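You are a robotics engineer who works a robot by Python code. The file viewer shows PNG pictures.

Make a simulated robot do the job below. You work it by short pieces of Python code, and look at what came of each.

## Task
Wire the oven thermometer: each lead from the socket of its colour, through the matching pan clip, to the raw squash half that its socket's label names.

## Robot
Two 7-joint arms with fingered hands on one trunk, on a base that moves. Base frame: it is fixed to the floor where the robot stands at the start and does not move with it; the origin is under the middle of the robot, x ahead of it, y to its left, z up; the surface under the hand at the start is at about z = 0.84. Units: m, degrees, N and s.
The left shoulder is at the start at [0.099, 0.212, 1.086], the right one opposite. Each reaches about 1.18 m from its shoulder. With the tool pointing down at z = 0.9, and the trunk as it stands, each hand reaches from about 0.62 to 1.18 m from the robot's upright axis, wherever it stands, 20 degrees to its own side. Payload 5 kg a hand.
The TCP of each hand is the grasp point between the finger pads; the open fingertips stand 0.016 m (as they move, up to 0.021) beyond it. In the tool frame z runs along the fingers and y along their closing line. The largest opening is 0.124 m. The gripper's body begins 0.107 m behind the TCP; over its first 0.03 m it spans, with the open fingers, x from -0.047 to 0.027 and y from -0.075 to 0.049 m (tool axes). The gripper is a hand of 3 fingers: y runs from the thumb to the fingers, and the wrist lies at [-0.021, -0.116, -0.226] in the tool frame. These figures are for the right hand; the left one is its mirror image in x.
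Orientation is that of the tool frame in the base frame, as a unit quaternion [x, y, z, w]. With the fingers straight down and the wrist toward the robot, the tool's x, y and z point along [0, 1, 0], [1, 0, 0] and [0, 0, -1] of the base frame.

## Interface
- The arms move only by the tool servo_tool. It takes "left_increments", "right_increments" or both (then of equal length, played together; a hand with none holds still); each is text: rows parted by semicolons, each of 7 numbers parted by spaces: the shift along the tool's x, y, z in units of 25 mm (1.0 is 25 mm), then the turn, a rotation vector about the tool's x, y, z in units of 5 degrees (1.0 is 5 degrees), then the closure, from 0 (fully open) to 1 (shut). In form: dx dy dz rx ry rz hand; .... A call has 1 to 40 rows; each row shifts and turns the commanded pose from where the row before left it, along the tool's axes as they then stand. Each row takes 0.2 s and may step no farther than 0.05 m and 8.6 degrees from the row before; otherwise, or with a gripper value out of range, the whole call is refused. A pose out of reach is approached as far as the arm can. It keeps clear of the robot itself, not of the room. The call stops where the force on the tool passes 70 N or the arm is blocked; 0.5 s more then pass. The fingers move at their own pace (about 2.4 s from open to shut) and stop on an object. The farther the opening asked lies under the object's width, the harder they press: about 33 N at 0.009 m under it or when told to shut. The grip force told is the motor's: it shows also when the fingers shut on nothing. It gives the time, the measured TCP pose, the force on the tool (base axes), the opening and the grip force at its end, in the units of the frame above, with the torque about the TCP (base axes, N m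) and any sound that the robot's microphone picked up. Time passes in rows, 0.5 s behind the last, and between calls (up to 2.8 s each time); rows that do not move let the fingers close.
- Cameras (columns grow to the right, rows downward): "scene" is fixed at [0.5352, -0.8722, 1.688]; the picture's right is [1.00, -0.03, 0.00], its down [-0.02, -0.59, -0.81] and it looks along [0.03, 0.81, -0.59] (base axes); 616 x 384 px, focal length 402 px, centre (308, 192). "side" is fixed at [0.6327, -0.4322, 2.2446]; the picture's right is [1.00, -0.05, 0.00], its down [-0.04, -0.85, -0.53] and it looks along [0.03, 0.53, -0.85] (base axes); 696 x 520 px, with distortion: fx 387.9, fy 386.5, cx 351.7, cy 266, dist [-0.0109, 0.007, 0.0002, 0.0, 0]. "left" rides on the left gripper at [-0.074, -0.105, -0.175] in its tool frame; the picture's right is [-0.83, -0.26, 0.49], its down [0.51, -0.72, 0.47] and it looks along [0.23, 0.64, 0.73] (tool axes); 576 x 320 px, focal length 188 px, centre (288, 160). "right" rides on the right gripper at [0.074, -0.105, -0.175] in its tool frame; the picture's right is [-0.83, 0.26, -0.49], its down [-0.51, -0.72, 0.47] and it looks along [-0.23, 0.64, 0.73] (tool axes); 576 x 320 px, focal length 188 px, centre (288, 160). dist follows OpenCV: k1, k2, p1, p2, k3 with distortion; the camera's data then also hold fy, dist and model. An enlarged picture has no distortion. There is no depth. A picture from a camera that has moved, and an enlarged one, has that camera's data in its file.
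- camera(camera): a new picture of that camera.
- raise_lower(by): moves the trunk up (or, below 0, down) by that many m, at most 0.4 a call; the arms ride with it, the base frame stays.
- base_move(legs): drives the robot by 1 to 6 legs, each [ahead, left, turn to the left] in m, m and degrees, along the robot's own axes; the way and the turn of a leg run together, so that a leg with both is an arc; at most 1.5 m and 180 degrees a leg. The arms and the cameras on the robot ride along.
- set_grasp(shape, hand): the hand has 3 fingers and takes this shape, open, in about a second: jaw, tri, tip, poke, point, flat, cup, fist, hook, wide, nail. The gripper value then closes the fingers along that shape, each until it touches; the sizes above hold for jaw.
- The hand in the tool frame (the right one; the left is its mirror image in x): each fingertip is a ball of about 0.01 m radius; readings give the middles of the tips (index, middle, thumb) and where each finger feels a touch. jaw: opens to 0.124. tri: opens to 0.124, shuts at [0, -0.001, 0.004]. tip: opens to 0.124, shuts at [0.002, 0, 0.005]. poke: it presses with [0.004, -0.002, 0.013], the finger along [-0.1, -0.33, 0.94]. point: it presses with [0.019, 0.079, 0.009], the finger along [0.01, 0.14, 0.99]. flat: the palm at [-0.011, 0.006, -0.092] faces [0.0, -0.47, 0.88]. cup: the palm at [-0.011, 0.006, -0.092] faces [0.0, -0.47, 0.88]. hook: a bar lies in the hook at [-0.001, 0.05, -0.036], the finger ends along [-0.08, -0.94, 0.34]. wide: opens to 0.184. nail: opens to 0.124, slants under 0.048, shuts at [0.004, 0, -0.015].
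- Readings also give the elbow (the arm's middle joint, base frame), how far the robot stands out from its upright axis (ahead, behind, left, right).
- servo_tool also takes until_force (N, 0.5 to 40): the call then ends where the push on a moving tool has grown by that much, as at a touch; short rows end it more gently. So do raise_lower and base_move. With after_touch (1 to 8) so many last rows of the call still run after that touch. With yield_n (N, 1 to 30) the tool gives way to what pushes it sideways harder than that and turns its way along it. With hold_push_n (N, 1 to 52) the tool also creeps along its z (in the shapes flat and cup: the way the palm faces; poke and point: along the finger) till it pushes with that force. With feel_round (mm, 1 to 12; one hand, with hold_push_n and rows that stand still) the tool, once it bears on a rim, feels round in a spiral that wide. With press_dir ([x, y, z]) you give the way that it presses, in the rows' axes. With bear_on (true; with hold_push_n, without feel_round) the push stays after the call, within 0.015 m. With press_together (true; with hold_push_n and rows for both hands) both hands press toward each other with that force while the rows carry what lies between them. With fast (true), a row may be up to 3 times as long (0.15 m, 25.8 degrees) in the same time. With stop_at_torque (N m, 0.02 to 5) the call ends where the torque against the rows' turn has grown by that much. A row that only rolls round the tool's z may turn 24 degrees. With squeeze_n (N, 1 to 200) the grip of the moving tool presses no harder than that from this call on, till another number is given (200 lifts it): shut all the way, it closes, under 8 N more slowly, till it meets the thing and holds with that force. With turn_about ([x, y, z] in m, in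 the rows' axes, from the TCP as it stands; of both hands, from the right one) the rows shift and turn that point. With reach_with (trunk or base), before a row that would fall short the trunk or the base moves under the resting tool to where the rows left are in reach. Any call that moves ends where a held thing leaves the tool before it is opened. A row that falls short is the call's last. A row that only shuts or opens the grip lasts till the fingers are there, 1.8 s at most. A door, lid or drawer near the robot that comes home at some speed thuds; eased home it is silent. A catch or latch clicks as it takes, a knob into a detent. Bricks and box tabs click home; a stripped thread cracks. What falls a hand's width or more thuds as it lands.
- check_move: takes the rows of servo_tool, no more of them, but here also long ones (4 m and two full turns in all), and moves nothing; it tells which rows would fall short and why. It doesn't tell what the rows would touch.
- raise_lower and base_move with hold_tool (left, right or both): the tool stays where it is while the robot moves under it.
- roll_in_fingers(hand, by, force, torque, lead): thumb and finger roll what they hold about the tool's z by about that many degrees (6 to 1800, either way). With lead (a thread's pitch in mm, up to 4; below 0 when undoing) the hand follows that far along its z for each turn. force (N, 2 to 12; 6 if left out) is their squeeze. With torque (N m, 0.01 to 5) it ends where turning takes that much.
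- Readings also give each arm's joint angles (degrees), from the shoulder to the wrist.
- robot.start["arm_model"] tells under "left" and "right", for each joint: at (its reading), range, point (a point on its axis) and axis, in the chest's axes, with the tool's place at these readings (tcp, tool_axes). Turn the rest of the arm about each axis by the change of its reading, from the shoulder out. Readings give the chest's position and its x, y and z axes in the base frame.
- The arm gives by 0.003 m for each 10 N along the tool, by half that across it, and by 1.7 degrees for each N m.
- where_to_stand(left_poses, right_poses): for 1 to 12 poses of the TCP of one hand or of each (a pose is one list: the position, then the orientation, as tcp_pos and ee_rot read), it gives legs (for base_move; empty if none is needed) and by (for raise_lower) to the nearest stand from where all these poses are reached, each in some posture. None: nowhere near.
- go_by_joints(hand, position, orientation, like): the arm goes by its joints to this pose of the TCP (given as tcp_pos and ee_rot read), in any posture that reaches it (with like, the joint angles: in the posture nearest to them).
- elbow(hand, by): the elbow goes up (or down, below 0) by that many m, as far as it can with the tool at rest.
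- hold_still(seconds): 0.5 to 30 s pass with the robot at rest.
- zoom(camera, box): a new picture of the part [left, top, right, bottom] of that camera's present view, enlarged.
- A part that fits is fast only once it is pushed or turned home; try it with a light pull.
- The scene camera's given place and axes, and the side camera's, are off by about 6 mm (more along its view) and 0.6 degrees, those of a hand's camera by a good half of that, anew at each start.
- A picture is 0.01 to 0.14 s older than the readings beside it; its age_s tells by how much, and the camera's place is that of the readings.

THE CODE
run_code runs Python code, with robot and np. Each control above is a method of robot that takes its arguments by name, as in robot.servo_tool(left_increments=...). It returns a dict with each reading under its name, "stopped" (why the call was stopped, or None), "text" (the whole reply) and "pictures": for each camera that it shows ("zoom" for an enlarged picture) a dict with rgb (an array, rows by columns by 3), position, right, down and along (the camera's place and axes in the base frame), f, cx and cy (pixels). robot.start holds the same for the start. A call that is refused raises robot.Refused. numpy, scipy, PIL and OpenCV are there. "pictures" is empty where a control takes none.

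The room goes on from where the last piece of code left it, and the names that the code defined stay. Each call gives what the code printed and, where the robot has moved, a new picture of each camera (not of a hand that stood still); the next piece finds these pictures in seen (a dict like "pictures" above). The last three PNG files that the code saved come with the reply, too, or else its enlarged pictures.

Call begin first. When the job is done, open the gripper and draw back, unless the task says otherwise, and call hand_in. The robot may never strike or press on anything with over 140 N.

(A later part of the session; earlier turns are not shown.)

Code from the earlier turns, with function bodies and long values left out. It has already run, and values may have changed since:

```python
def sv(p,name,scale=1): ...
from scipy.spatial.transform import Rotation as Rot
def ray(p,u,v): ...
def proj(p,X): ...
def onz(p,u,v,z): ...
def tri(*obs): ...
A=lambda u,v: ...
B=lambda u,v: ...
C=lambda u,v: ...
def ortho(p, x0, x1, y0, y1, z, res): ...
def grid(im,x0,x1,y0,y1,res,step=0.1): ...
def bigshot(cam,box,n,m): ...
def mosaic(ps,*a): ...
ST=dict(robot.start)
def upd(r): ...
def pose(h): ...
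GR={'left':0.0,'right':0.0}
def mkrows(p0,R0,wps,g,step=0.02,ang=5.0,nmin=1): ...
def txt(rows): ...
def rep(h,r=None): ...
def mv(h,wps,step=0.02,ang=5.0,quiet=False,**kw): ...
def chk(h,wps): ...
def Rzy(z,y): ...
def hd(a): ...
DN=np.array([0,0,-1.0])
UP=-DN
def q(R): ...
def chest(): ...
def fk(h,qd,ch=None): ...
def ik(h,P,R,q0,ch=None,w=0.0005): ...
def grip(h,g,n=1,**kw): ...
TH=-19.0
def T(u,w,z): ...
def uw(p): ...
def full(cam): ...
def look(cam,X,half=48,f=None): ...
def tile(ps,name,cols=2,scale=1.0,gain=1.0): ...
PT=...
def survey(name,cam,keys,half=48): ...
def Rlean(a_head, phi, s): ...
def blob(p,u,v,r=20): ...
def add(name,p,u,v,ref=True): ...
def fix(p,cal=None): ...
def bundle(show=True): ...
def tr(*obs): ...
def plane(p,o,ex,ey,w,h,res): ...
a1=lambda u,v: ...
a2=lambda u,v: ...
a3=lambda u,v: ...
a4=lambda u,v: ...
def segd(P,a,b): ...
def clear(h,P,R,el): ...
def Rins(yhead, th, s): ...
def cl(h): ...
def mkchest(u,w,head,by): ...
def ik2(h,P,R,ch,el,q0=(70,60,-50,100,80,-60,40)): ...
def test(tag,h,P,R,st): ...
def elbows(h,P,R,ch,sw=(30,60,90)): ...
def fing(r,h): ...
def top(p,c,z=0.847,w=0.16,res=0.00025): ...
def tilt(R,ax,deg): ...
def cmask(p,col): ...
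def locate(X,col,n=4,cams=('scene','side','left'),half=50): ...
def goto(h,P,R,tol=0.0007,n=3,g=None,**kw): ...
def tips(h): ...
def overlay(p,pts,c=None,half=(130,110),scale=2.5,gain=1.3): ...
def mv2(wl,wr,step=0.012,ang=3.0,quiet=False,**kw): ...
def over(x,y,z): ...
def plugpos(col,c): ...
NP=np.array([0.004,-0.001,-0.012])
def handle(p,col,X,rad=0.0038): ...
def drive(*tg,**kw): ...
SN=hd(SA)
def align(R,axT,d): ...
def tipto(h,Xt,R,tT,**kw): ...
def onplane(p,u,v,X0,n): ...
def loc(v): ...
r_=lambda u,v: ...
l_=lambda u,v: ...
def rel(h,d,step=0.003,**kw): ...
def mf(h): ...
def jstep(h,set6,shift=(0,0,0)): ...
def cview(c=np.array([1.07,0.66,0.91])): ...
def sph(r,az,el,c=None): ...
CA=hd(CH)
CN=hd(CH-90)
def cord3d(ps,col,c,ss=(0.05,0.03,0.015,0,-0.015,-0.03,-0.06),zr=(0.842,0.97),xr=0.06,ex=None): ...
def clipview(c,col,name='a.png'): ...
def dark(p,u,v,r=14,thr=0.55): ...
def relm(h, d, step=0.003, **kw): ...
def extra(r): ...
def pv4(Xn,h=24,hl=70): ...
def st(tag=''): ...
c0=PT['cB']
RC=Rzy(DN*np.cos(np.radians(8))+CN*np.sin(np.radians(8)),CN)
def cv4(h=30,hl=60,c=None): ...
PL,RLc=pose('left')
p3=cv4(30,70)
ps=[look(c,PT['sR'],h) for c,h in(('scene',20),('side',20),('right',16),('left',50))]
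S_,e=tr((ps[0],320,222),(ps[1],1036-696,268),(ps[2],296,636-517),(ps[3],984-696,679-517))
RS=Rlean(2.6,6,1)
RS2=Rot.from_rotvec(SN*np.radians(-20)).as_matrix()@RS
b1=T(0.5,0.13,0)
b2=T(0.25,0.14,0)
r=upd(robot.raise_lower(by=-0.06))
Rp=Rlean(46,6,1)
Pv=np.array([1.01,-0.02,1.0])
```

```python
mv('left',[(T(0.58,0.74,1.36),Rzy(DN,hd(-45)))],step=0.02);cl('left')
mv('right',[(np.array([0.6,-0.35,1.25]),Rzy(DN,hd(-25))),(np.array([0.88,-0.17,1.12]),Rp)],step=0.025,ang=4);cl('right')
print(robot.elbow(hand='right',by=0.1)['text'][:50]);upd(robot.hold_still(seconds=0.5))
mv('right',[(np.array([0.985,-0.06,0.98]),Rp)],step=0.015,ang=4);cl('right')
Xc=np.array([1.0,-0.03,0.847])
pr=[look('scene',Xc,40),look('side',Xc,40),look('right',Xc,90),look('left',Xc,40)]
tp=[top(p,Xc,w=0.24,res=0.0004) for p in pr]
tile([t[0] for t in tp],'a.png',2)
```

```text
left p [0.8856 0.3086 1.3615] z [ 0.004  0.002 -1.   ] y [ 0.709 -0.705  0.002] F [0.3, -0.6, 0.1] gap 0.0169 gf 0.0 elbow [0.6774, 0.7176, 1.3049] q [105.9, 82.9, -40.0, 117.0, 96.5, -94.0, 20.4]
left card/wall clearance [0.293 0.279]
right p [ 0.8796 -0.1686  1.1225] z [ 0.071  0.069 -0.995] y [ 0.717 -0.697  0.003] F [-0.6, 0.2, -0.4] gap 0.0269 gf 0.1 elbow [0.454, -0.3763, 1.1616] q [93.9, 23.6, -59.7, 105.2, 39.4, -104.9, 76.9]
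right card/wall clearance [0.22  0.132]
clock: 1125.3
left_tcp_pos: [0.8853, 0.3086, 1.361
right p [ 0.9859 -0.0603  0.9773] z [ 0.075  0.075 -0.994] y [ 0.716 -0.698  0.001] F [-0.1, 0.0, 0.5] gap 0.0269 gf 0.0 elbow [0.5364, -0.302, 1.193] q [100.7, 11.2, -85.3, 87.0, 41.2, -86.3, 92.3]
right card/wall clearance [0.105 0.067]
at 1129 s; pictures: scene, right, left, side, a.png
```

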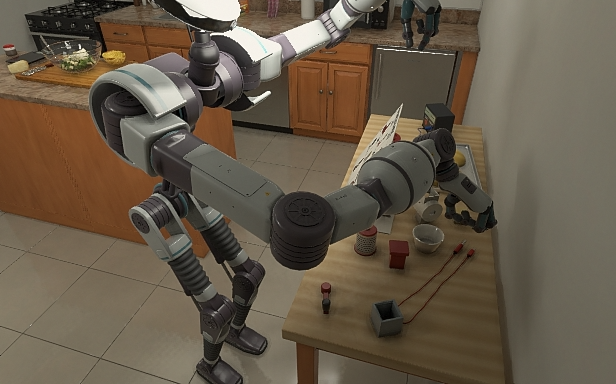

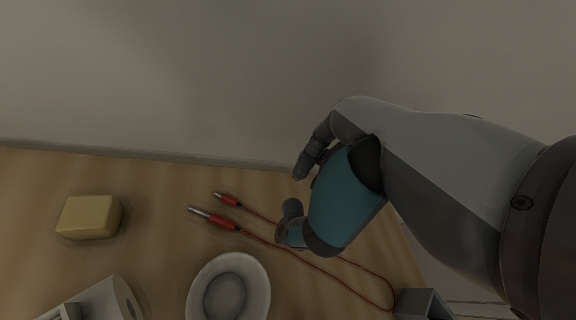

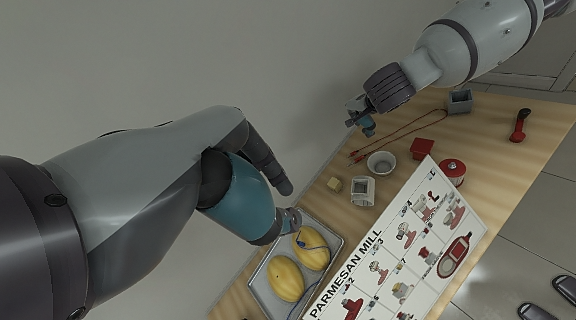

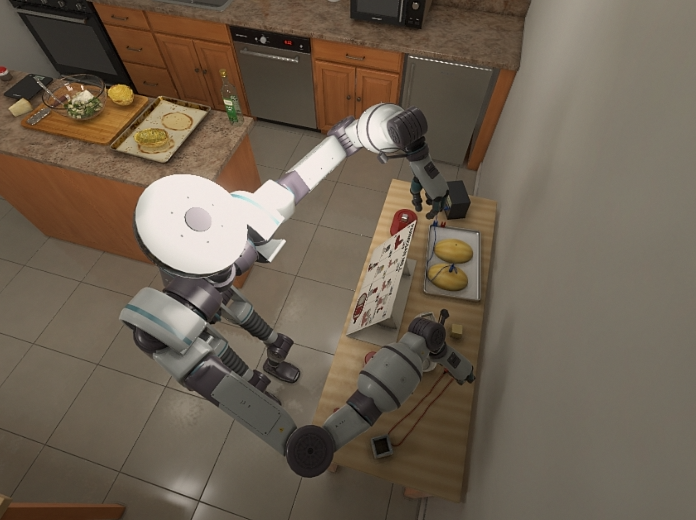

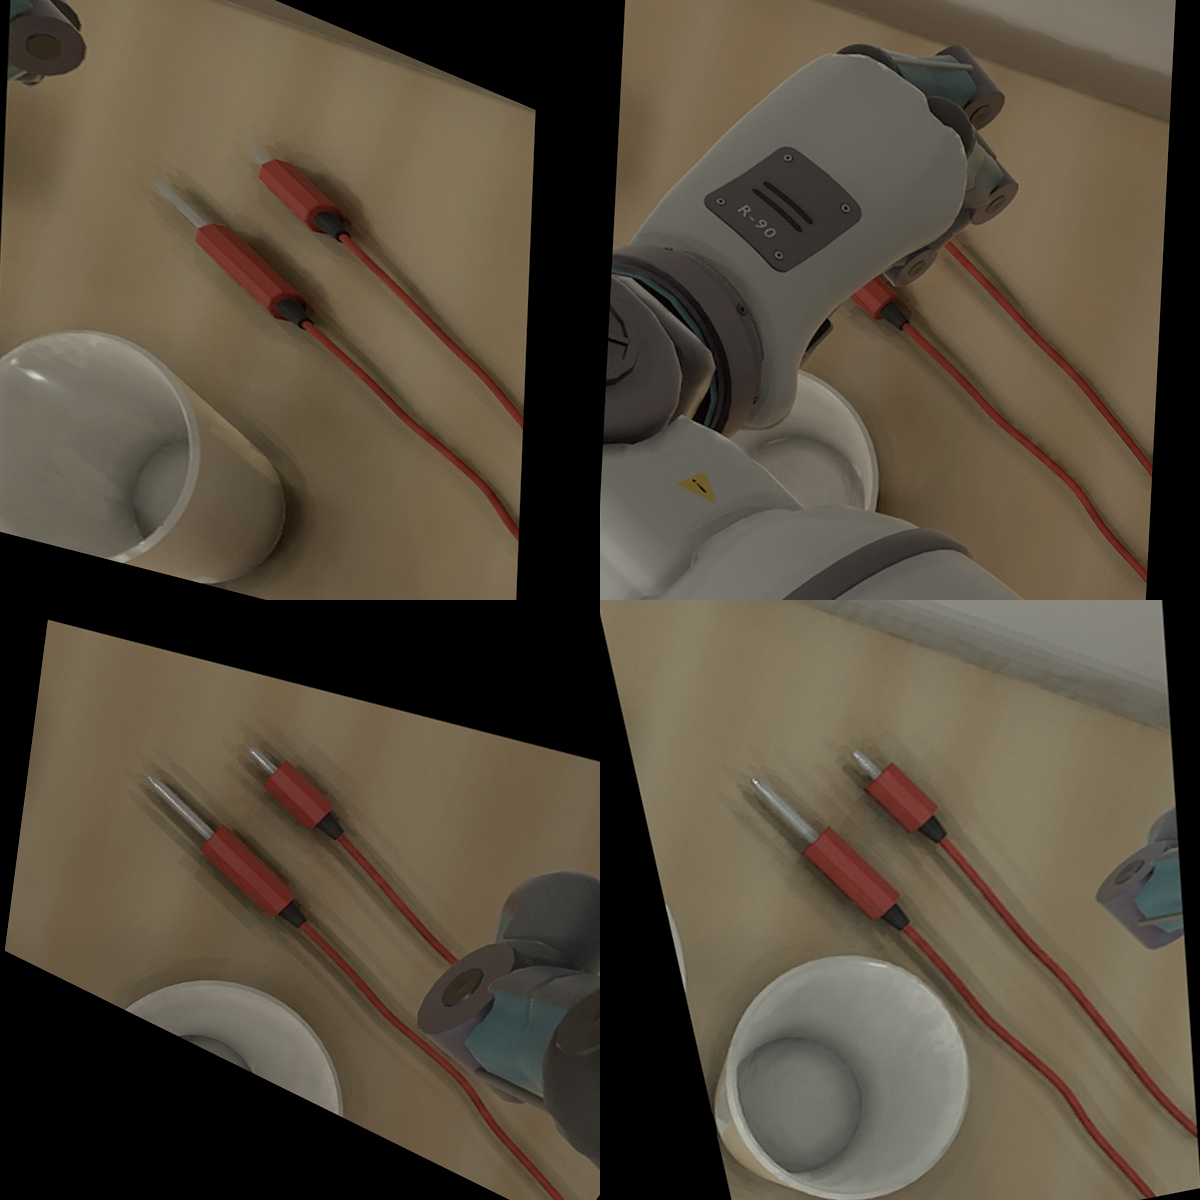

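```python
f2=tp[2][1]
gJ,gT,pJ,pT=f2(341,235),f2(250,149),f2(303,324),f2(149,178)
print(gJ,gT,pJ,pT,np.degrees(np.arctan2(*(gT-gJ)[1::-1])),np.degrees(np.arctan2(*(pT-pJ)[1::-1])))
X2=np.array([1.0,0.07,0.86])
pl=look('left',X2,45);prr=full('right');prr=dict(prr,cam='right')
t1=top(pl,X2,z=0.86,w=0.3,res=0.0005);t2=top(look('right',X2,130),X2,z=0.86,w=0.3,res=0.0005)
tile([t1[0],t2[0]],'a.png',2)
```

```text
[ 1.026  -0.0464  0.847 ] [ 1.0604 -0.01    0.847 ] [ 0.9904 -0.0312  0.847 ] [1.0488 0.0304 0.847 ] 46.61809453273746 46.52752544221293
at 1129 s; pictures: a.png
```

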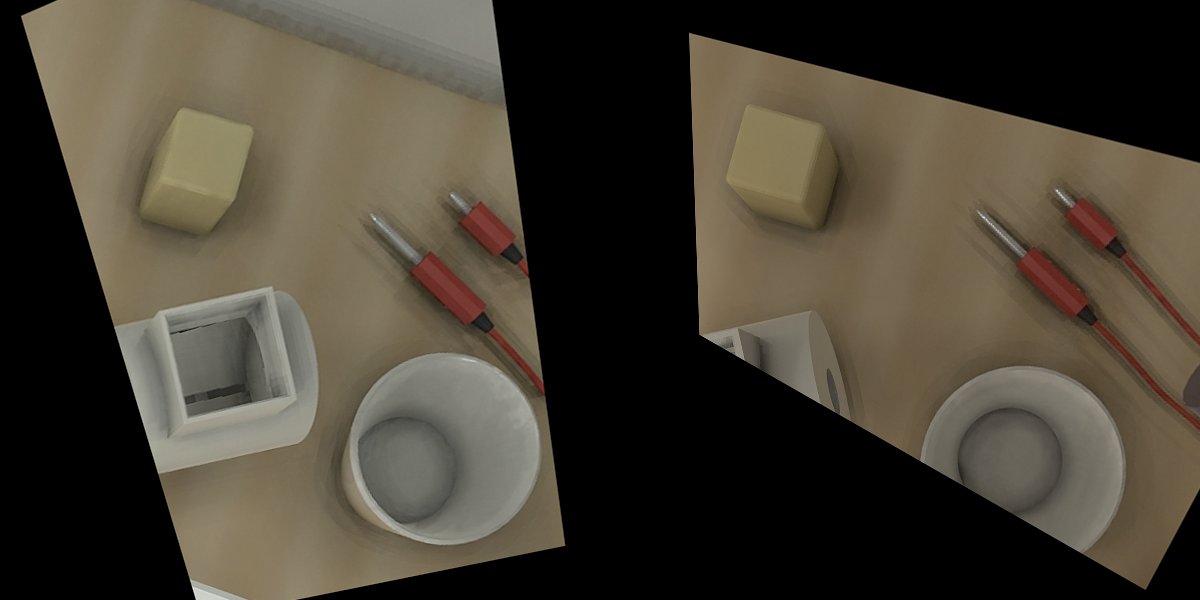

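```python
a=hd(46.5)
upd(robot.set_grasp(shape='tip',hand='right'));GR['right']=0
grip('right',0.86,n=2,squeeze_n=6);print(ST['right_finger_gap'],ST['right_fingertips'])
Rn=Rlean(46.5,0,1)
Nn=pJ+a*0.071;Nn[2]=0.8505
TP=np.array([0.0015,-0.001,0.0045])
Pn=Nn-Rn@TP
goto('right',Pn+UP*0.03,Rn,step=0.012);cl('right')
pr=[look('scene',Nn,24),look('right',Nn,60),look('left',Nn,24),look('side',Nn,24)]
ims=[overlay(p,[(Nn,0.002)]+[(t,0.009) for t in (tips('right')[0],tips('right')[2])],half=(150,120),scale=2)[0] for p in pr[:3]]
tile(ims,'a.png',2)
```

```text
0.0187 [[0.0018, 0.0176, 0.006], [-0.0129, -0.0045, -0.0569], [0.0004, -0.0208, 0.0033]]
right p [1.0386 0.0184 0.8858] z [-0.004 -0.002 -1.   ] y [ 0.724 -0.689 -0.002] F [0.1, -0.1, -0.8] gap 0.0184 gf 0.0 elbow [0.5926, -0.1863, 1.1601] q [97.1, -4.2, -90.3, 66.8, 38.3, -83.4, 89.7]
right card/wall clearance [0.028 0.039]
at 1137 s; pictures: scene, right, side, a.png
```

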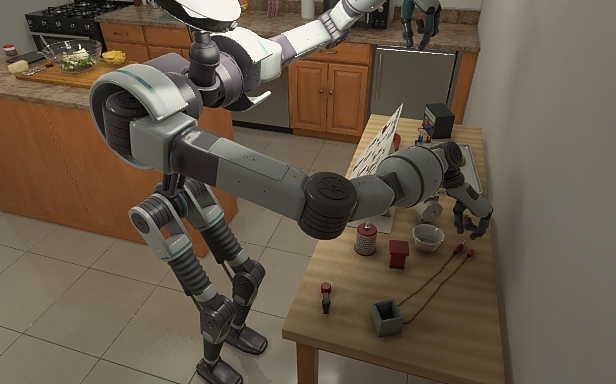

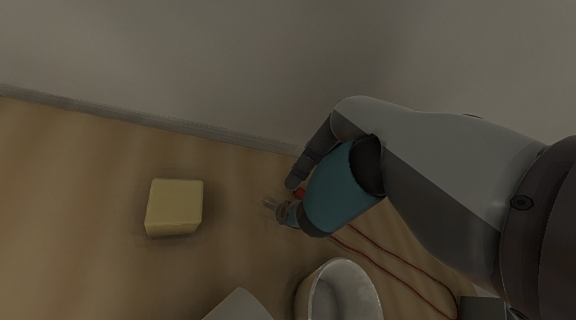

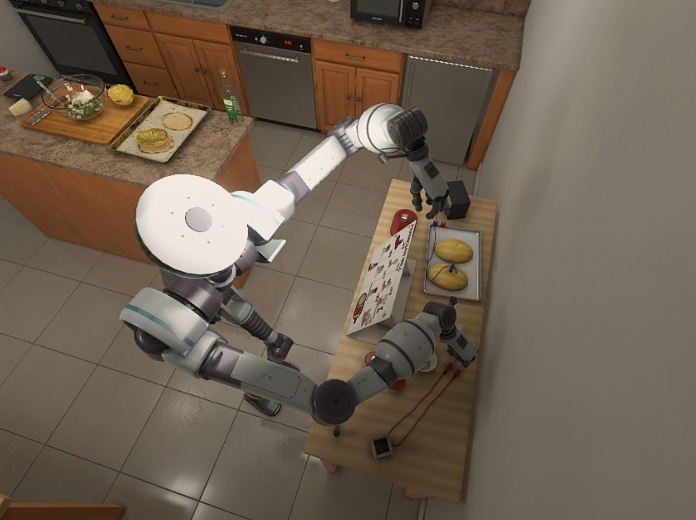

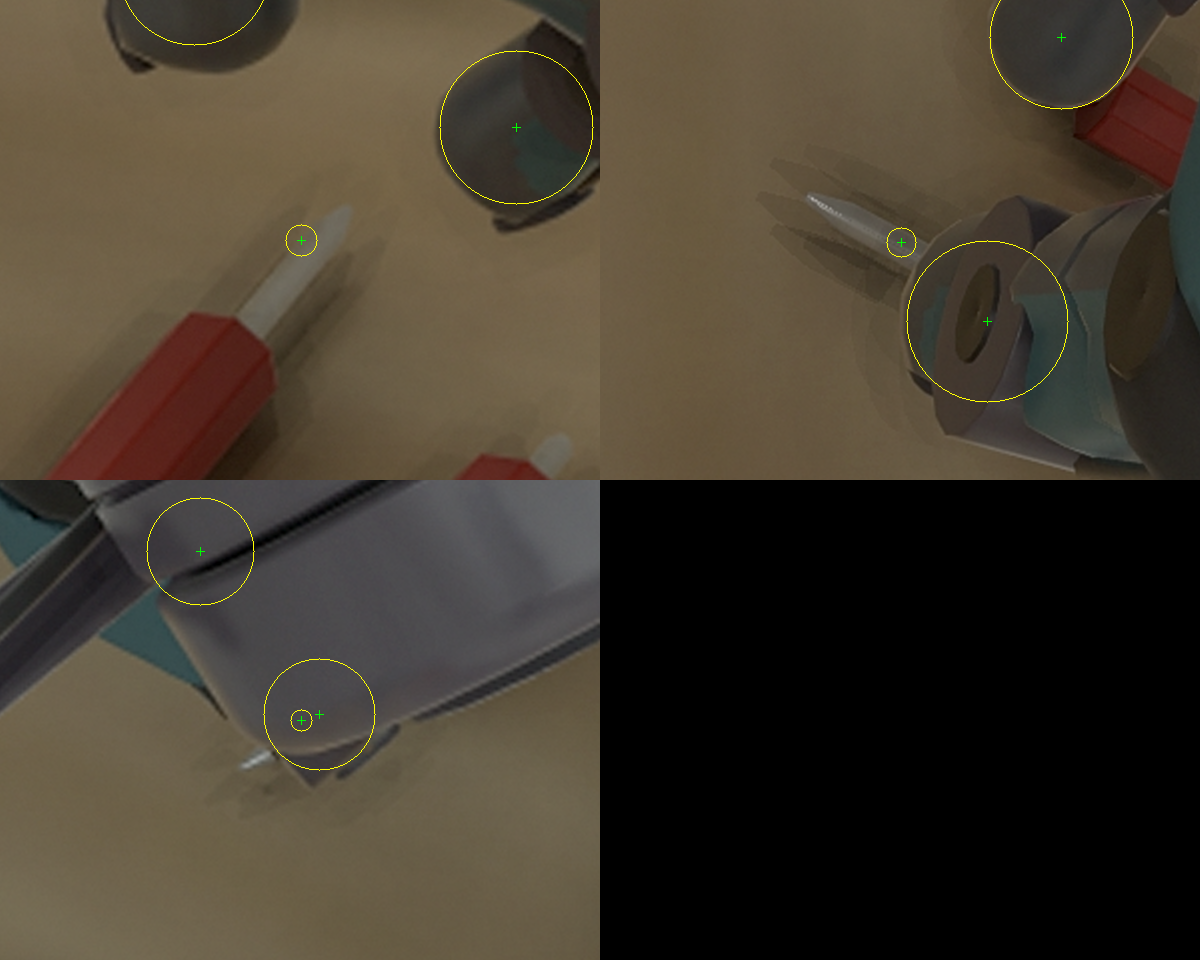

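```python
Rn=Rlean(46.5,16,1)
Nn=pJ+a*0.069;Nn[2]=0.8505
Pn=Nn-Rn@TP
goto('right',Pn+UP*0.03,Rn,step=0.012,ang=3,g=0.89);cl('right')
r=upd(robot.elbow(hand='right',by=0.1));rep('right');cl('right')
for P_ in (Pn,Pn+hd(65)*0.047): test('drag','right',P_,Rn,(0.25,0.14,-30,0.2))
```

```text
right p [1.0366 0.016  0.8843] z [ 0.189  0.203 -0.961] y [ 0.723 -0.691 -0.004] F [0.0, 0.2, 0.0] gap 0.0146 gf 0.0 elbow [0.5525, -0.2427, 1.1272] q [93.0, 4.1, -87.2, 77.4, 32.9, -73.3, 99.6]
right card/wall clearance [0.045 0.047]
right p [1.0369 0.0165 0.8838] z [ 0.195  0.203 -0.96 ] y [ 0.726 -0.688  0.002] F [0.3, 0.0, 0.5] gap 0.0146 gf 0.0 elbow [0.5822, -0.243, 1.2314] q [107.0, 2.4, -107.0, 77.6, 45.7, -63.3, 112.5]
right card/wall clearance [0.049 0.047]
drag (0.25, 0.14, -30, 0.2) D 0.77 [ 117.   -4. -124.   76.   55.  -53.  122.] err 0.000 margin 19 el [-0.    0.64  1.29] clear [0.042 0.047]
drag (0.25, 0.14, -30, 0.2) D 0.77 [100.   3. -99.  76.  39. -67. 107.] err 0.000 margin 26 el [-0.05  0.62  1.17] clear [0.047 0.047]
drag (0.25, 0.14, -30, 0.2) D 0.79 [ 116.   -9. -123.   70.   57.  -53.  121.] err 0.000 margin 14 el [0.04 0.64 1.28] clear [0.018 0.042]
drag (0.25, 0.14, -30, 0.2) D 0.79 [ 100.   -3. -100.   70.   40.  -67.  107.] err 0.000 margin 20 el [0.   0.62 1.17] clear [0.02  0.042]
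at 1140 s; pictures: scene, right, side
```

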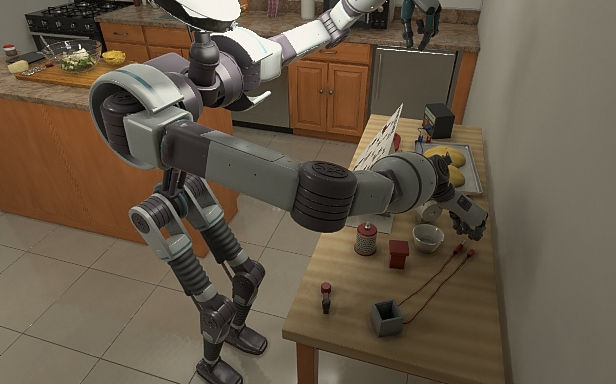

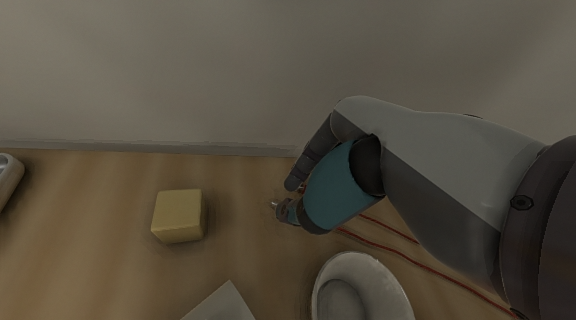

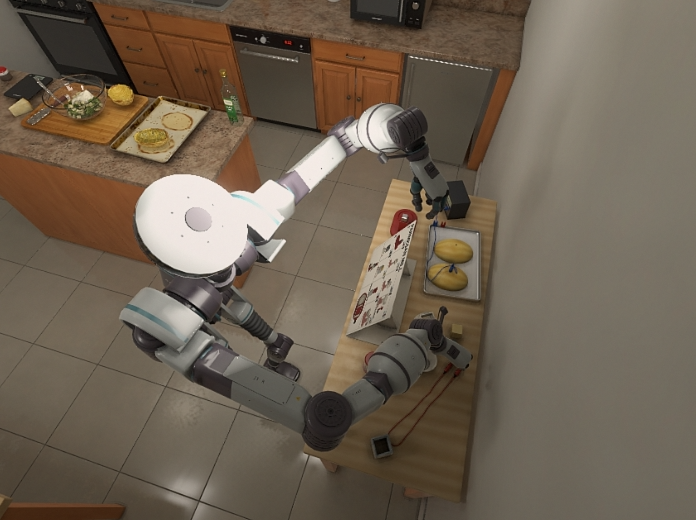

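```python
Rn=Rlean(46.5,26,1);Pn=Nn-Rn@TP
for P_ in (Pn,Pn+hd(62)*0.047): test('drag','right',P_,Rn,(0.25,0.14,-30,0.2))
goto('right',Pn+UP*0.02,Rn,step=0.008,ang=2.5);cl('right')
r=relm('right',-UP*0.026,step=0.002,until_force=2.5);print(r['stopped']);rep('right');print(np.round(tips('right'),4))
r=relm('right',UP*0.0008)
r=grip('right',1.0,n=1,squeeze_n=6);r=grip('right',1.0,n=8);rep('right');print(r.get('right_touch'));cl('right')
pr=[look('scene',Nn,30),look('right',Nn,80)]
tile(pr,'a.png',2,1.0,1.4)
```

```text
drag (0.25, 0.14, -30, 0.2) D 0.75 [ 116.   -0. -125.   80.   44.  -46.  135.] err 0.000 margin 22 el [-0.03  0.63  1.29] clear [0.06  0.052]
drag (0.25, 0.14, -30, 0.2) D 0.75 [  99.    7. -100.   80.   33.  -59.  116.] err 0.000 margin 30 el [-0.08  0.61  1.16] clear [0.068 0.052]
drag (0.25, 0.14, -30, 0.2) D 0.77 [ 115.   -5. -124.   75.   47.  -47.  134.] err 0.000 margin 18 el [0.01 0.64 1.28] clear [0.028 0.044]
drag (0.25, 0.14, -30, 0.2) D 0.77 [  99.    1. -100.   75.   34.  -59.  116.] err 0.000 margin 24 el [-0.03  0.62  1.16] clear [0.037 0.044]
right p [1.0371 0.0166 0.873 ] z [ 0.301  0.32  -0.898] y [ 0.726 -0.687 -0.002] F [-0.1, 0.1, -0.5] gap 0.0146 gf 0.0 elbow [0.5602, -0.273, 1.2094] q [103.8, 6.6, -106.0, 81.1, 37.5, -56.6, 120.7]
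right card/wall clearance [0.062 0.051]
  >> stopped in row 10 (right hand): the force on the tool changed by as much as was asked; the commanded pose now lies on the row's line, as far along as the tool got
stopped in row 10 (right hand): the force on the tool changed by as much as was asked; the commanded pose now lies on the row's line, as far along as the tool got
right p [1.0357 0.0152 0.858 ] z [ 0.301  0.322 -0.898] y [ 0.725 -0.688 -0.004] F [-0.8, 0.5, 0.8] gap 0.0145 gf 0.0 elbow [0.5602, -0.2697, 1.1951] q [102.3, 6.4, -105.9, 80.1, 36.2, -56.0, 120.6]
[[ 1.0506  0.0072  0.8554]
 [ 1.0073 -0.0084  0.9034]
 [ 1.0241  0.0282  0.8549]]
right p [1.0365 0.0149 0.8572] z [ 0.301  0.32  -0.898] y [ 0.726 -0.687 -0.002] F [-0.2, 0.3, 0.5] gap 0.0003 gf 3.0 elbow [0.5572, -0.2689, 1.192] q [102.3, 6.4, -105.9, 79.9, 36.2, -56.0, 120.5]
None
right card/wall clearance [0.067 0.051]
at 1149 s; pictures: scene, right, side, a.png
```

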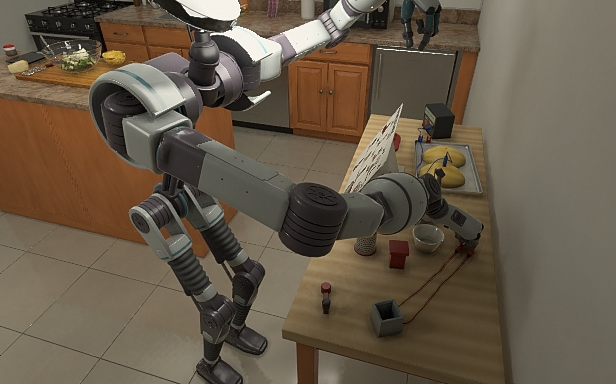

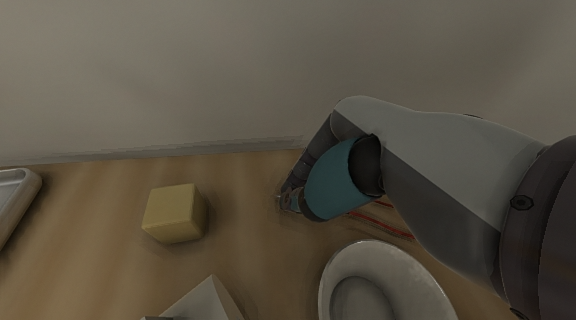

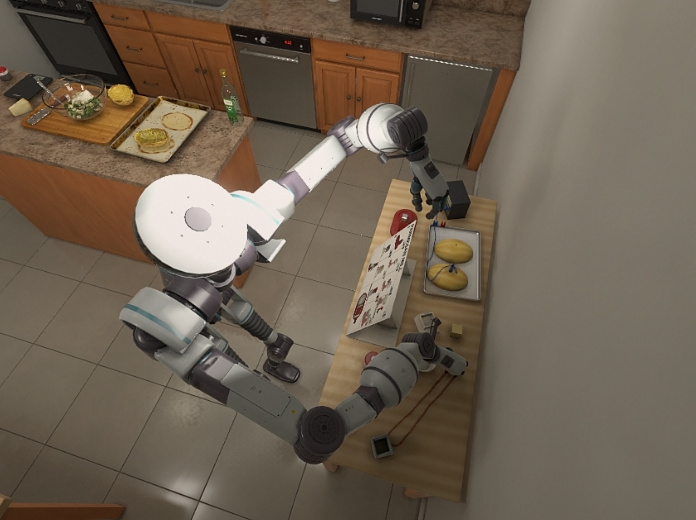

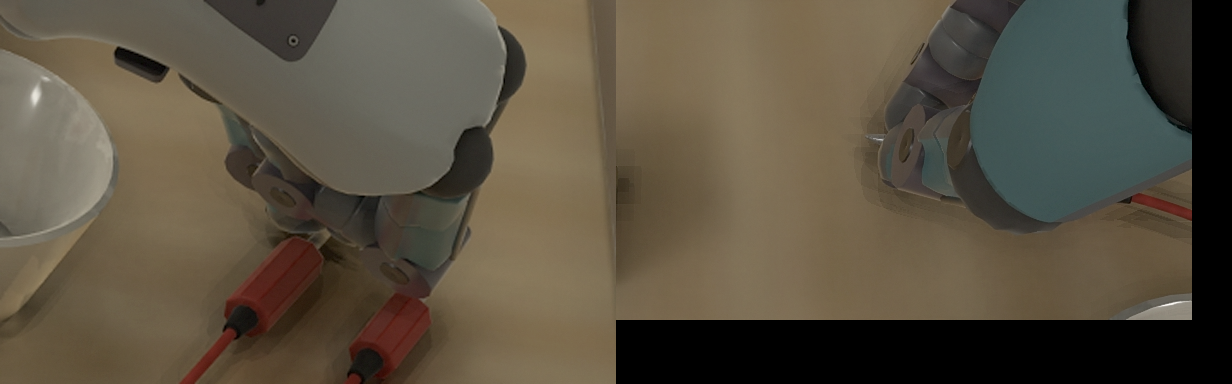

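```python
r=relm('right',hd(62)*0.015,step=0.002,until_force=4);print(r['stopped'],mf('right'));rep('right');cl('right')
pr=[look('scene',Nn,30),look('right',Nn,80)]
tile(pr,'a.png',2,1.0,1.4)
```

```text
None [-0.14 -0.04  0.07]
right p [1.0428 0.0268 0.858 ] z [ 0.301  0.32  -0.898] y [ 0.726 -0.687 -0.002] F [1.6, 0.9, 1.0] gap 0.0003 gf 2.4 elbow [0.5632, -0.2588, 1.1918] q [101.8, 4.8, -105.4, 78.5, 36.3, -56.4, 120.2]
right card/wall clearance [0.059 0.049]
at 1152 s; pictures: scene, right, side, a.png
```

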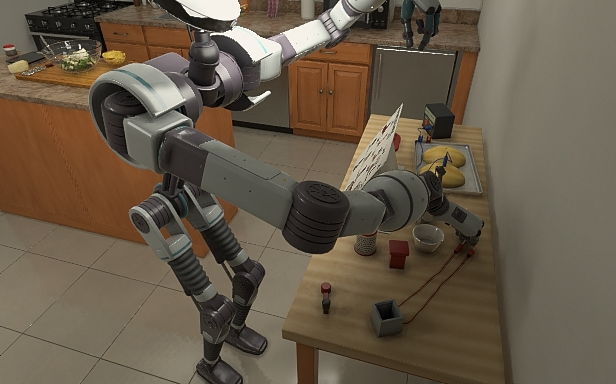

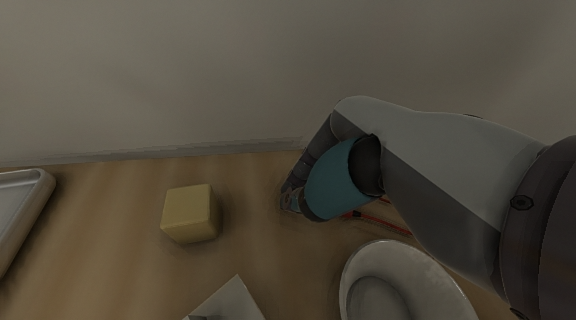

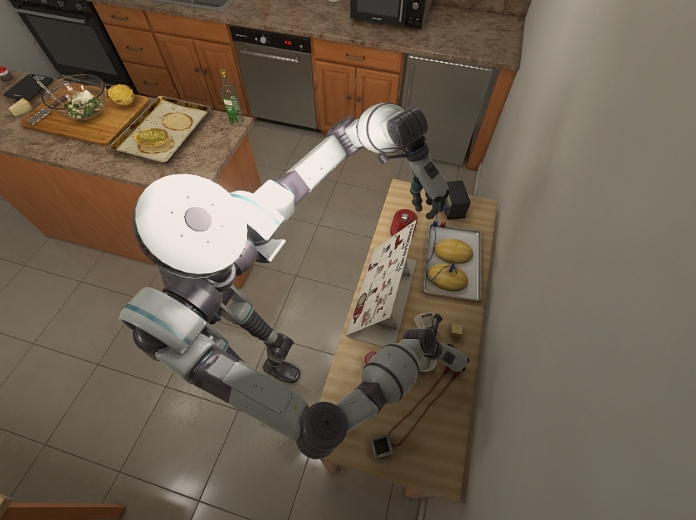

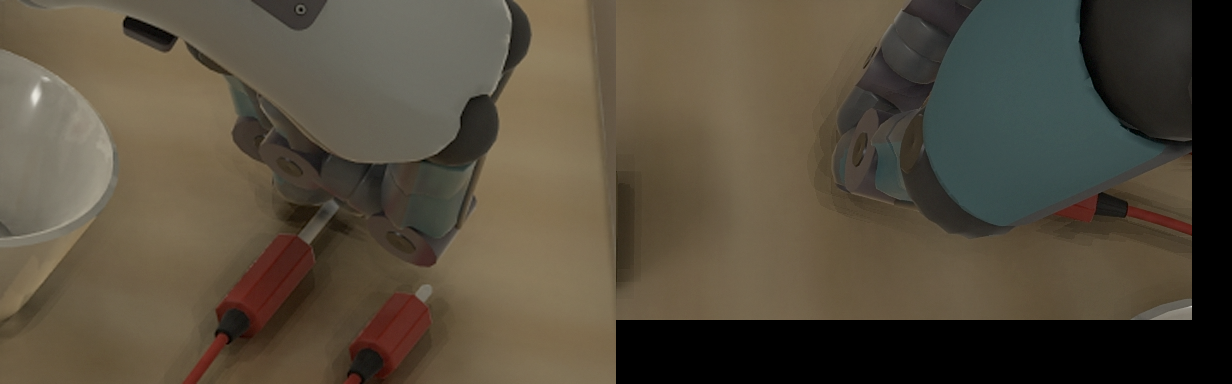

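```python
r=relm('right',UP*0.03,step=0.006)
Rn=Rlean(46.5,14,1)
mv('right',[(np.array([0.995,-0.035,0.92]),Rn,0.86)],step=0.01,ang=3);cl('right')
def meas(X=np.array([1.02,-0.01,0.847])):
    pr=[look('scene',X,30),look('right',X,80)]
    tp=[top(p,X,w=0.18,res=0.0003) for p in pr]
    tile([t[0] for t in tp],'a.png',2);return tp
tp=meas()
```

```text
right p [ 0.9934 -0.0338  0.9197] z [ 0.167  0.171 -0.971] y [ 0.724 -0.69   0.003] F [0.4, -0.8, 0.0] gap 0.0139 gf 0.0 elbow [0.5511, -0.2958, 1.2599] q [110.2, 9.9, -106.1, 87.1, 47.2, -67.3, 110.8]
right card/wall clearance [0.065 0.071]
at 1156 s; pictures: scene, right, side, a.png
```

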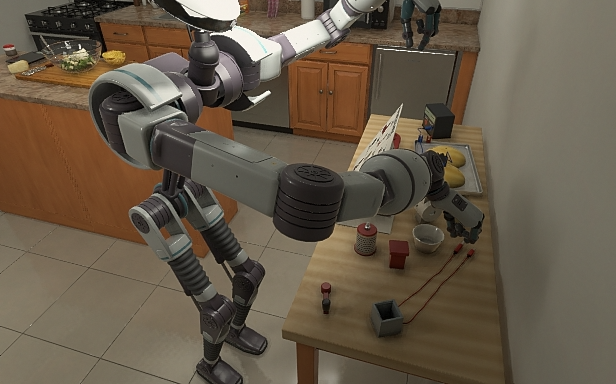

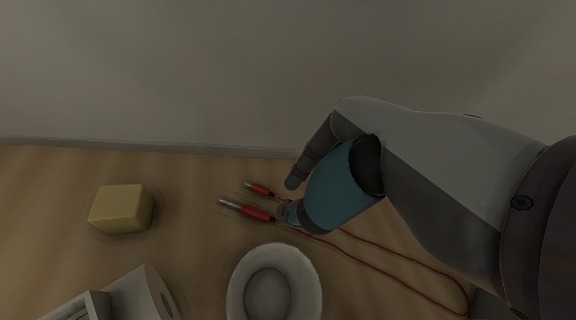

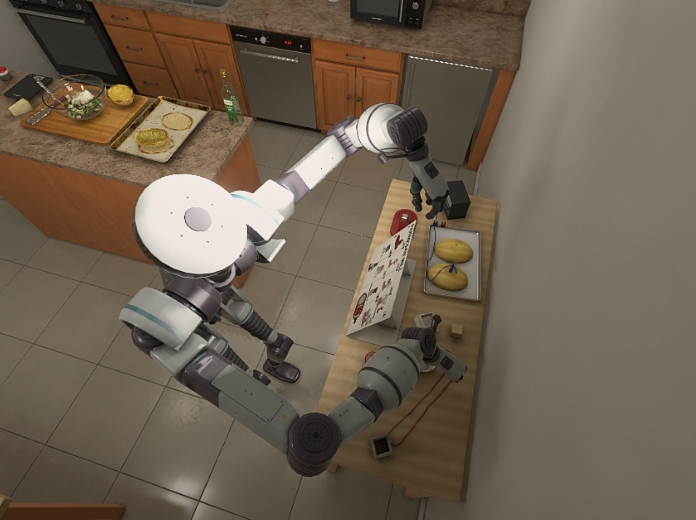

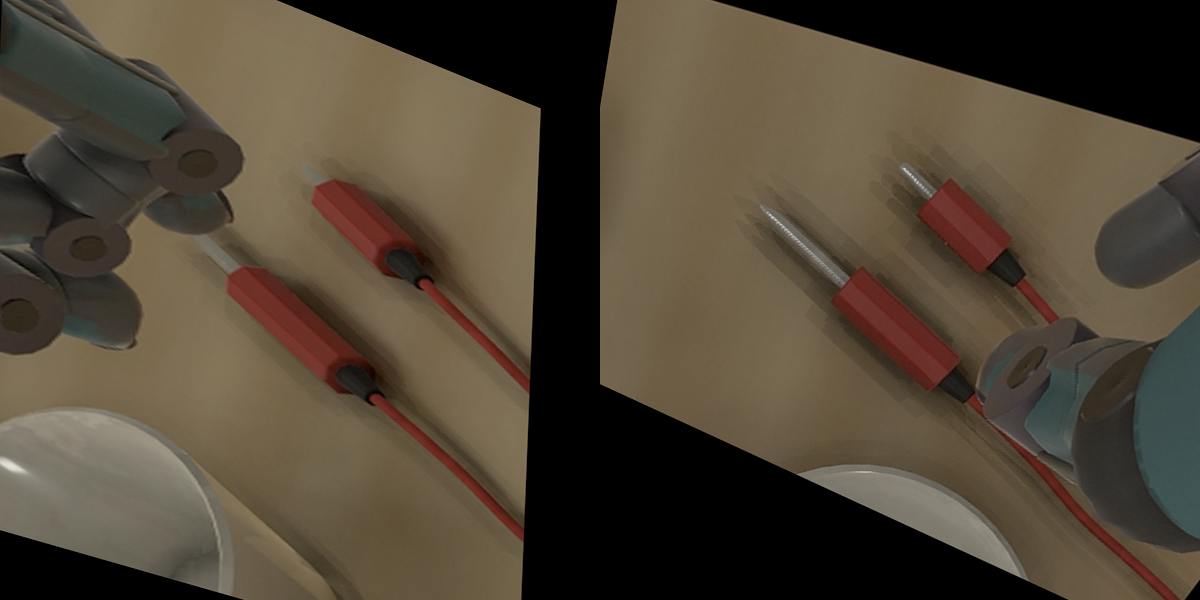

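```python
f2=tp[1][1]
gJ,gT,pJ,pT=f2(420,283),f2(302,164),f2(370,398),f2(161,206)
a=(pT-pJ)/np.linalg.norm(pT-pJ);print(gJ,pJ,a)
Nn=pJ+a*0.040;Nn[2]=0.853
Pn=Nn-Rn@TP
grip('right',0.86,n=3);print(ST['right_finger_gap'])
goto('right',Pn+UP*0.022,Rn,step=0.008);cl('right')
r=relm('right',-UP*0.026,step=0.002,until_force=2.5);rep('right');print(np.round(tips('right'),4))
r=grip('right',1.0,n=1,squeeze_n=4,hold_push_n=2);rep('right');print(r.get('right_touch'));cl('right')
pr=[look('scene',Nn,30),look('right',Nn,80)]
tile(pr,'a.png',2,1.0,1.4)
```

```text
[ 1.0251 -0.046   0.847 ] [ 0.9906 -0.031   0.847 ] [0.6765 0.7364 0.    ]
0.0139
right p [ 1.0175 -0.0047  0.8796] z [ 0.172  0.172 -0.97 ] y [ 0.73  -0.684  0.008] F [-0.3, -0.3, 0.8] gap 0.0139 gf 0.1 elbow [0.57, -0.2618, 1.2323] q [107.1, 4.9, -107.5, 80.6, 45.2, -64.8, 111.5]
right card/wall clearance [0.056 0.058]
  >> stopped in row 13 (right hand): the force on the tool changed by as much as was asked; the commanded pose now lies on the row's line, as far along as the tool got
right p [ 1.0165 -0.0055  0.8557] z [ 0.171  0.174 -0.97 ] y [ 0.73  -0.683  0.006] F [0.3, -0.6, 0.5] gap 0.0148 gf 0.2 elbow [0.5704, -0.2594, 1.2198] q [105.8, 4.5, -108.6, 79.6, 44.0, -63.7, 112.4]
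[[ 1.032  -0.0161  0.8507]
 [ 0.9943 -0.021   0.907 ]
 [ 1.0034  0.0082  0.8518]]
right p [ 1.0164 -0.0053  0.8558] z [ 0.174  0.173 -0.97 ] y [ 0.729 -0.684  0.009] F [0.0, 0.0, 2.7] gap 0.0022 gf 3.7 elbow [0.5704, -0.2594, 1.2198] q [105.8, 4.5, -108.6, 79.5, 43.8, -63.7, 112.5]
[[0.0016, 0.0055, 0.0075], None, [-0.001, -0.0068, 0.0075]]
right card/wall clearance [0.058 0.059]
at 1164 s; pictures: scene, right, side, a.png
```

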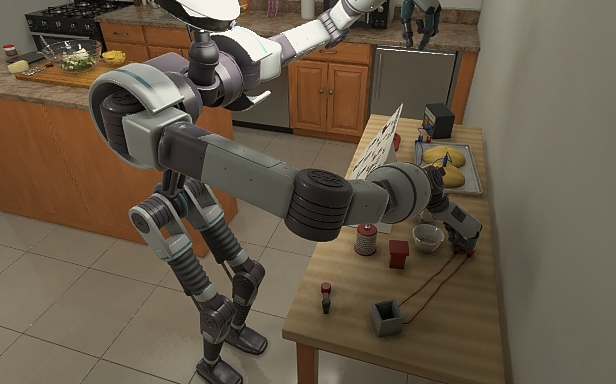

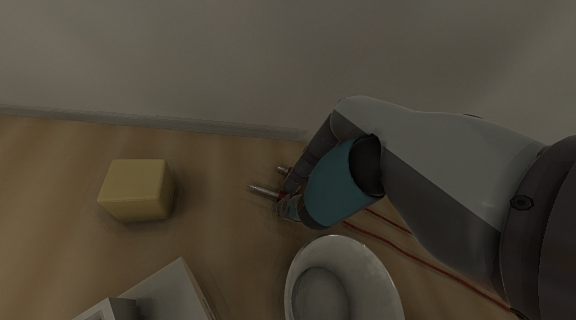

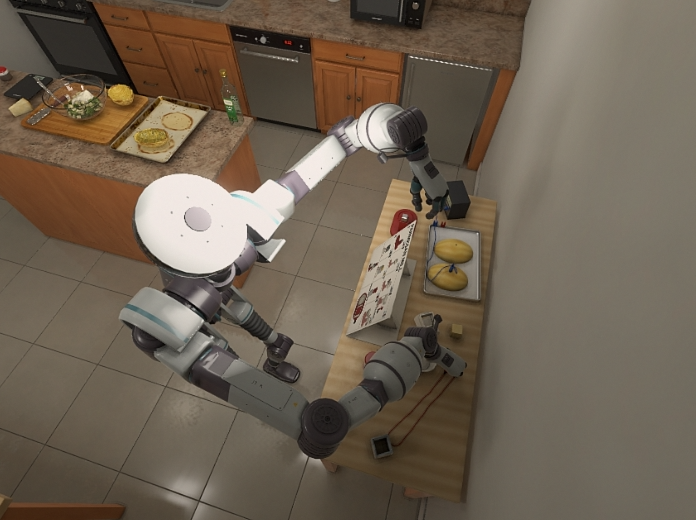

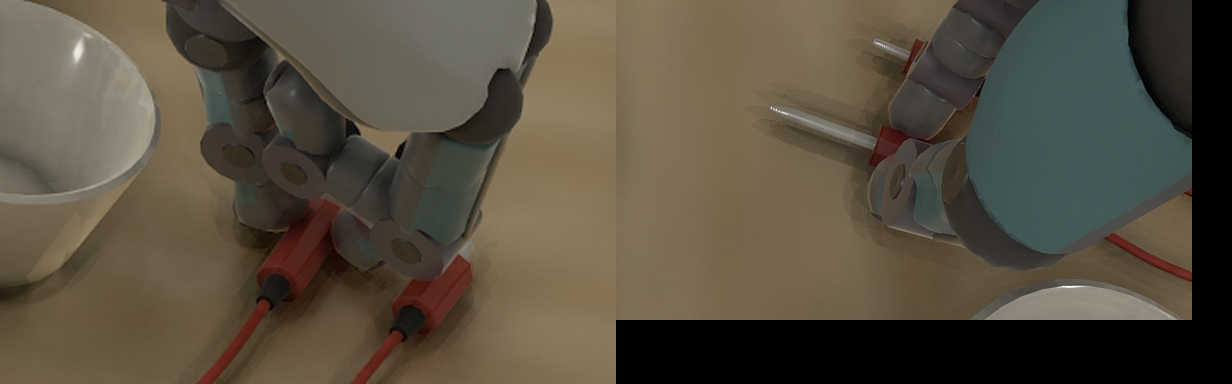

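```python
n_=np.cross(UP,a)
r=relm('right',a*0.02+n_*0.008,step=0.002,until_force=5);print(r['stopped'],r.get('right_touch'));cl('right')
r=relm('right',a*0.02+n_*0.013,step=0.002,until_force=5);print(r['stopped'],r.get('right_touch'));cl('right')
r=relm('right',UP*0.001)
for g in (0.92,0.87,0.83): grip('right',g,n=2)
r=relm('right',UP*0.03,step=0.004)
mv('right',[(np.array([0.995,-0.04,0.93]),Rn)],step=0.01,ang=3);cl('right')
tp=meas(np.array([1.02,0.0,0.847]))
```

```text
None [[0.0002, 0.0065, 0.0091], None, [-0.0012, -0.0076, 0.0085]]
right card/wall clearance [0.042 0.058]
  >> stopped in row 11 (right hand): the force on the tool changed by as much as was asked; the commanded pose now lies on the row's line, as far along as the tool got
stopped in row 11 (right hand): the force on the tool changed by as much as was asked; the commanded pose now lies on the row's line, as far along as the tool got [[0.0019, 0.0052, 0.0088], None, [0.0001, -0.0073, 0.0089]]
right card/wall clearance [0.026 0.062]
right p [ 0.9964 -0.0391  0.9322] z [ 0.163  0.169 -0.972] y [ 0.724 -0.69   0.001] F [0.6, 0.7, 0.3] gap 0.0189 gf 0.0 elbow [0.5482, -0.2978, 1.2683] q [110.9, 10.2, -105.8, 87.0, 48.3, -67.4, 109.9]
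right card/wall clearance [0.075 0.067]
at 1177 s; pictures: scene, right, side, a.png
```

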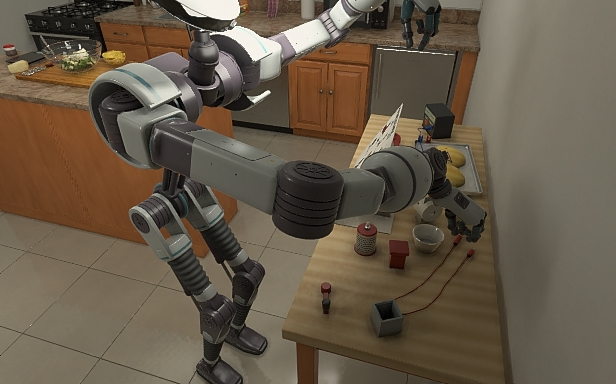

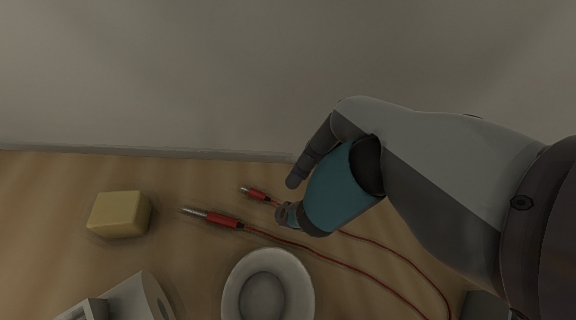

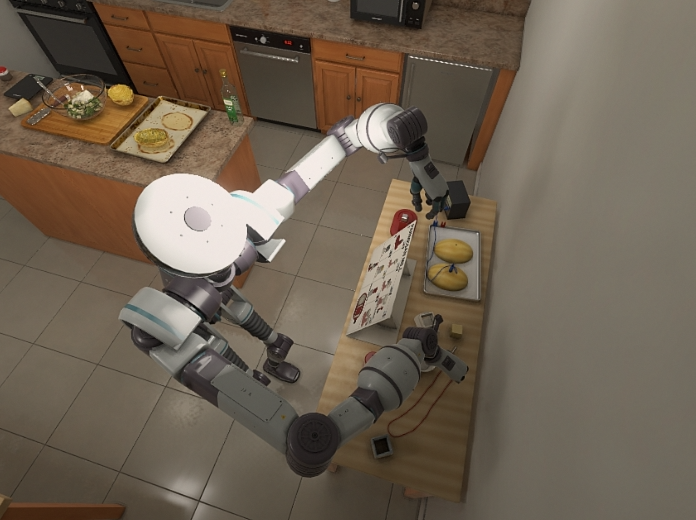

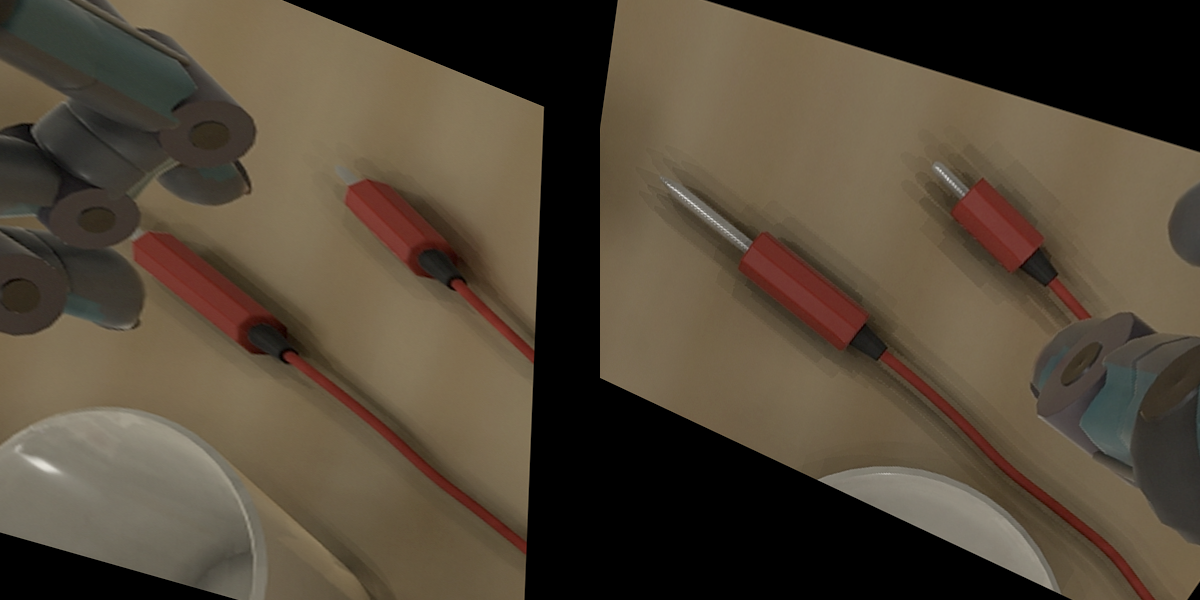

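```python
f2=tp[1][1]
gJ,gT=f2(452,281),f2(334,164)
a=(gT-gJ)/np.linalg.norm(gT-gJ);ah=np.degrees(np.arctan2(a[1],a[0]));print(gJ,ah)
mv('right',[(np.array([0.97,-0.04,0.95]),Rn)],step=0.01)
upd(robot.set_grasp(shape='nail',hand='right'));GR['right']=0
grip('right',0.82,n=1,squeeze_n=8);grip('right',0.82,n=3);print(ST['right_finger_gap'],ST['right_fingertips'])
Rp=Rlean(ah,6,1);print(NP)
G=gJ+a*0.0195-Rp@NP;print(G)
goto('right',G+UP*0.025,Rp,step=0.008,ang=2.5);cl('right');print(np.round(tips('right'),4))
Xg=gJ+a*0.0195
pr=[look('scene',Xg,30),look('right',Xg,80)]
tile(pr,'a.png',2,1.0,1.4)
```

```text
[ 1.0257 -0.0456  0.847 ] 45.243810356103985
right p [ 0.9686 -0.0405  0.9482] z [ 0.163  0.18  -0.97 ] y [ 0.723 -0.691 -0.007] F [-0.2, 0.3, -0.1] gap 0.0189 gf 0.0 elbow [0.5316, -0.3192, 1.2781] q [111.9, 13.1, -104.9, 92.8, 48.2, -69.6, 111.5]
0.0225 [[0.0049, 0.0218, -0.0152], [-0.013, -0.004, -0.056], [0.0025, -0.0218, -0.0154]]
[ 0.004 -0.001 -0.012]
[ 1.0382 -0.0344  0.8346]
right p [ 1.0381 -0.0342  0.8601] z [ 0.067  0.073 -0.995] y [ 0.709 -0.706 -0.004] F [0.2, 0.0, 0.6] gap 0.0225 gf 0.1 elbow [0.5881, -0.2294, 1.2308] q [106.3, 0.6, -108.2, 70.2, 50.6, -67.6, 102.2]
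right card/wall clearance [0.069 0.026]
[[ 1.0563 -0.0474  0.8762]
 [ 1.0224 -0.0446  0.9146]
 [ 1.0234 -0.0182  0.8758]]
at 1187 s; pictures: scene, right, side, a.png
```

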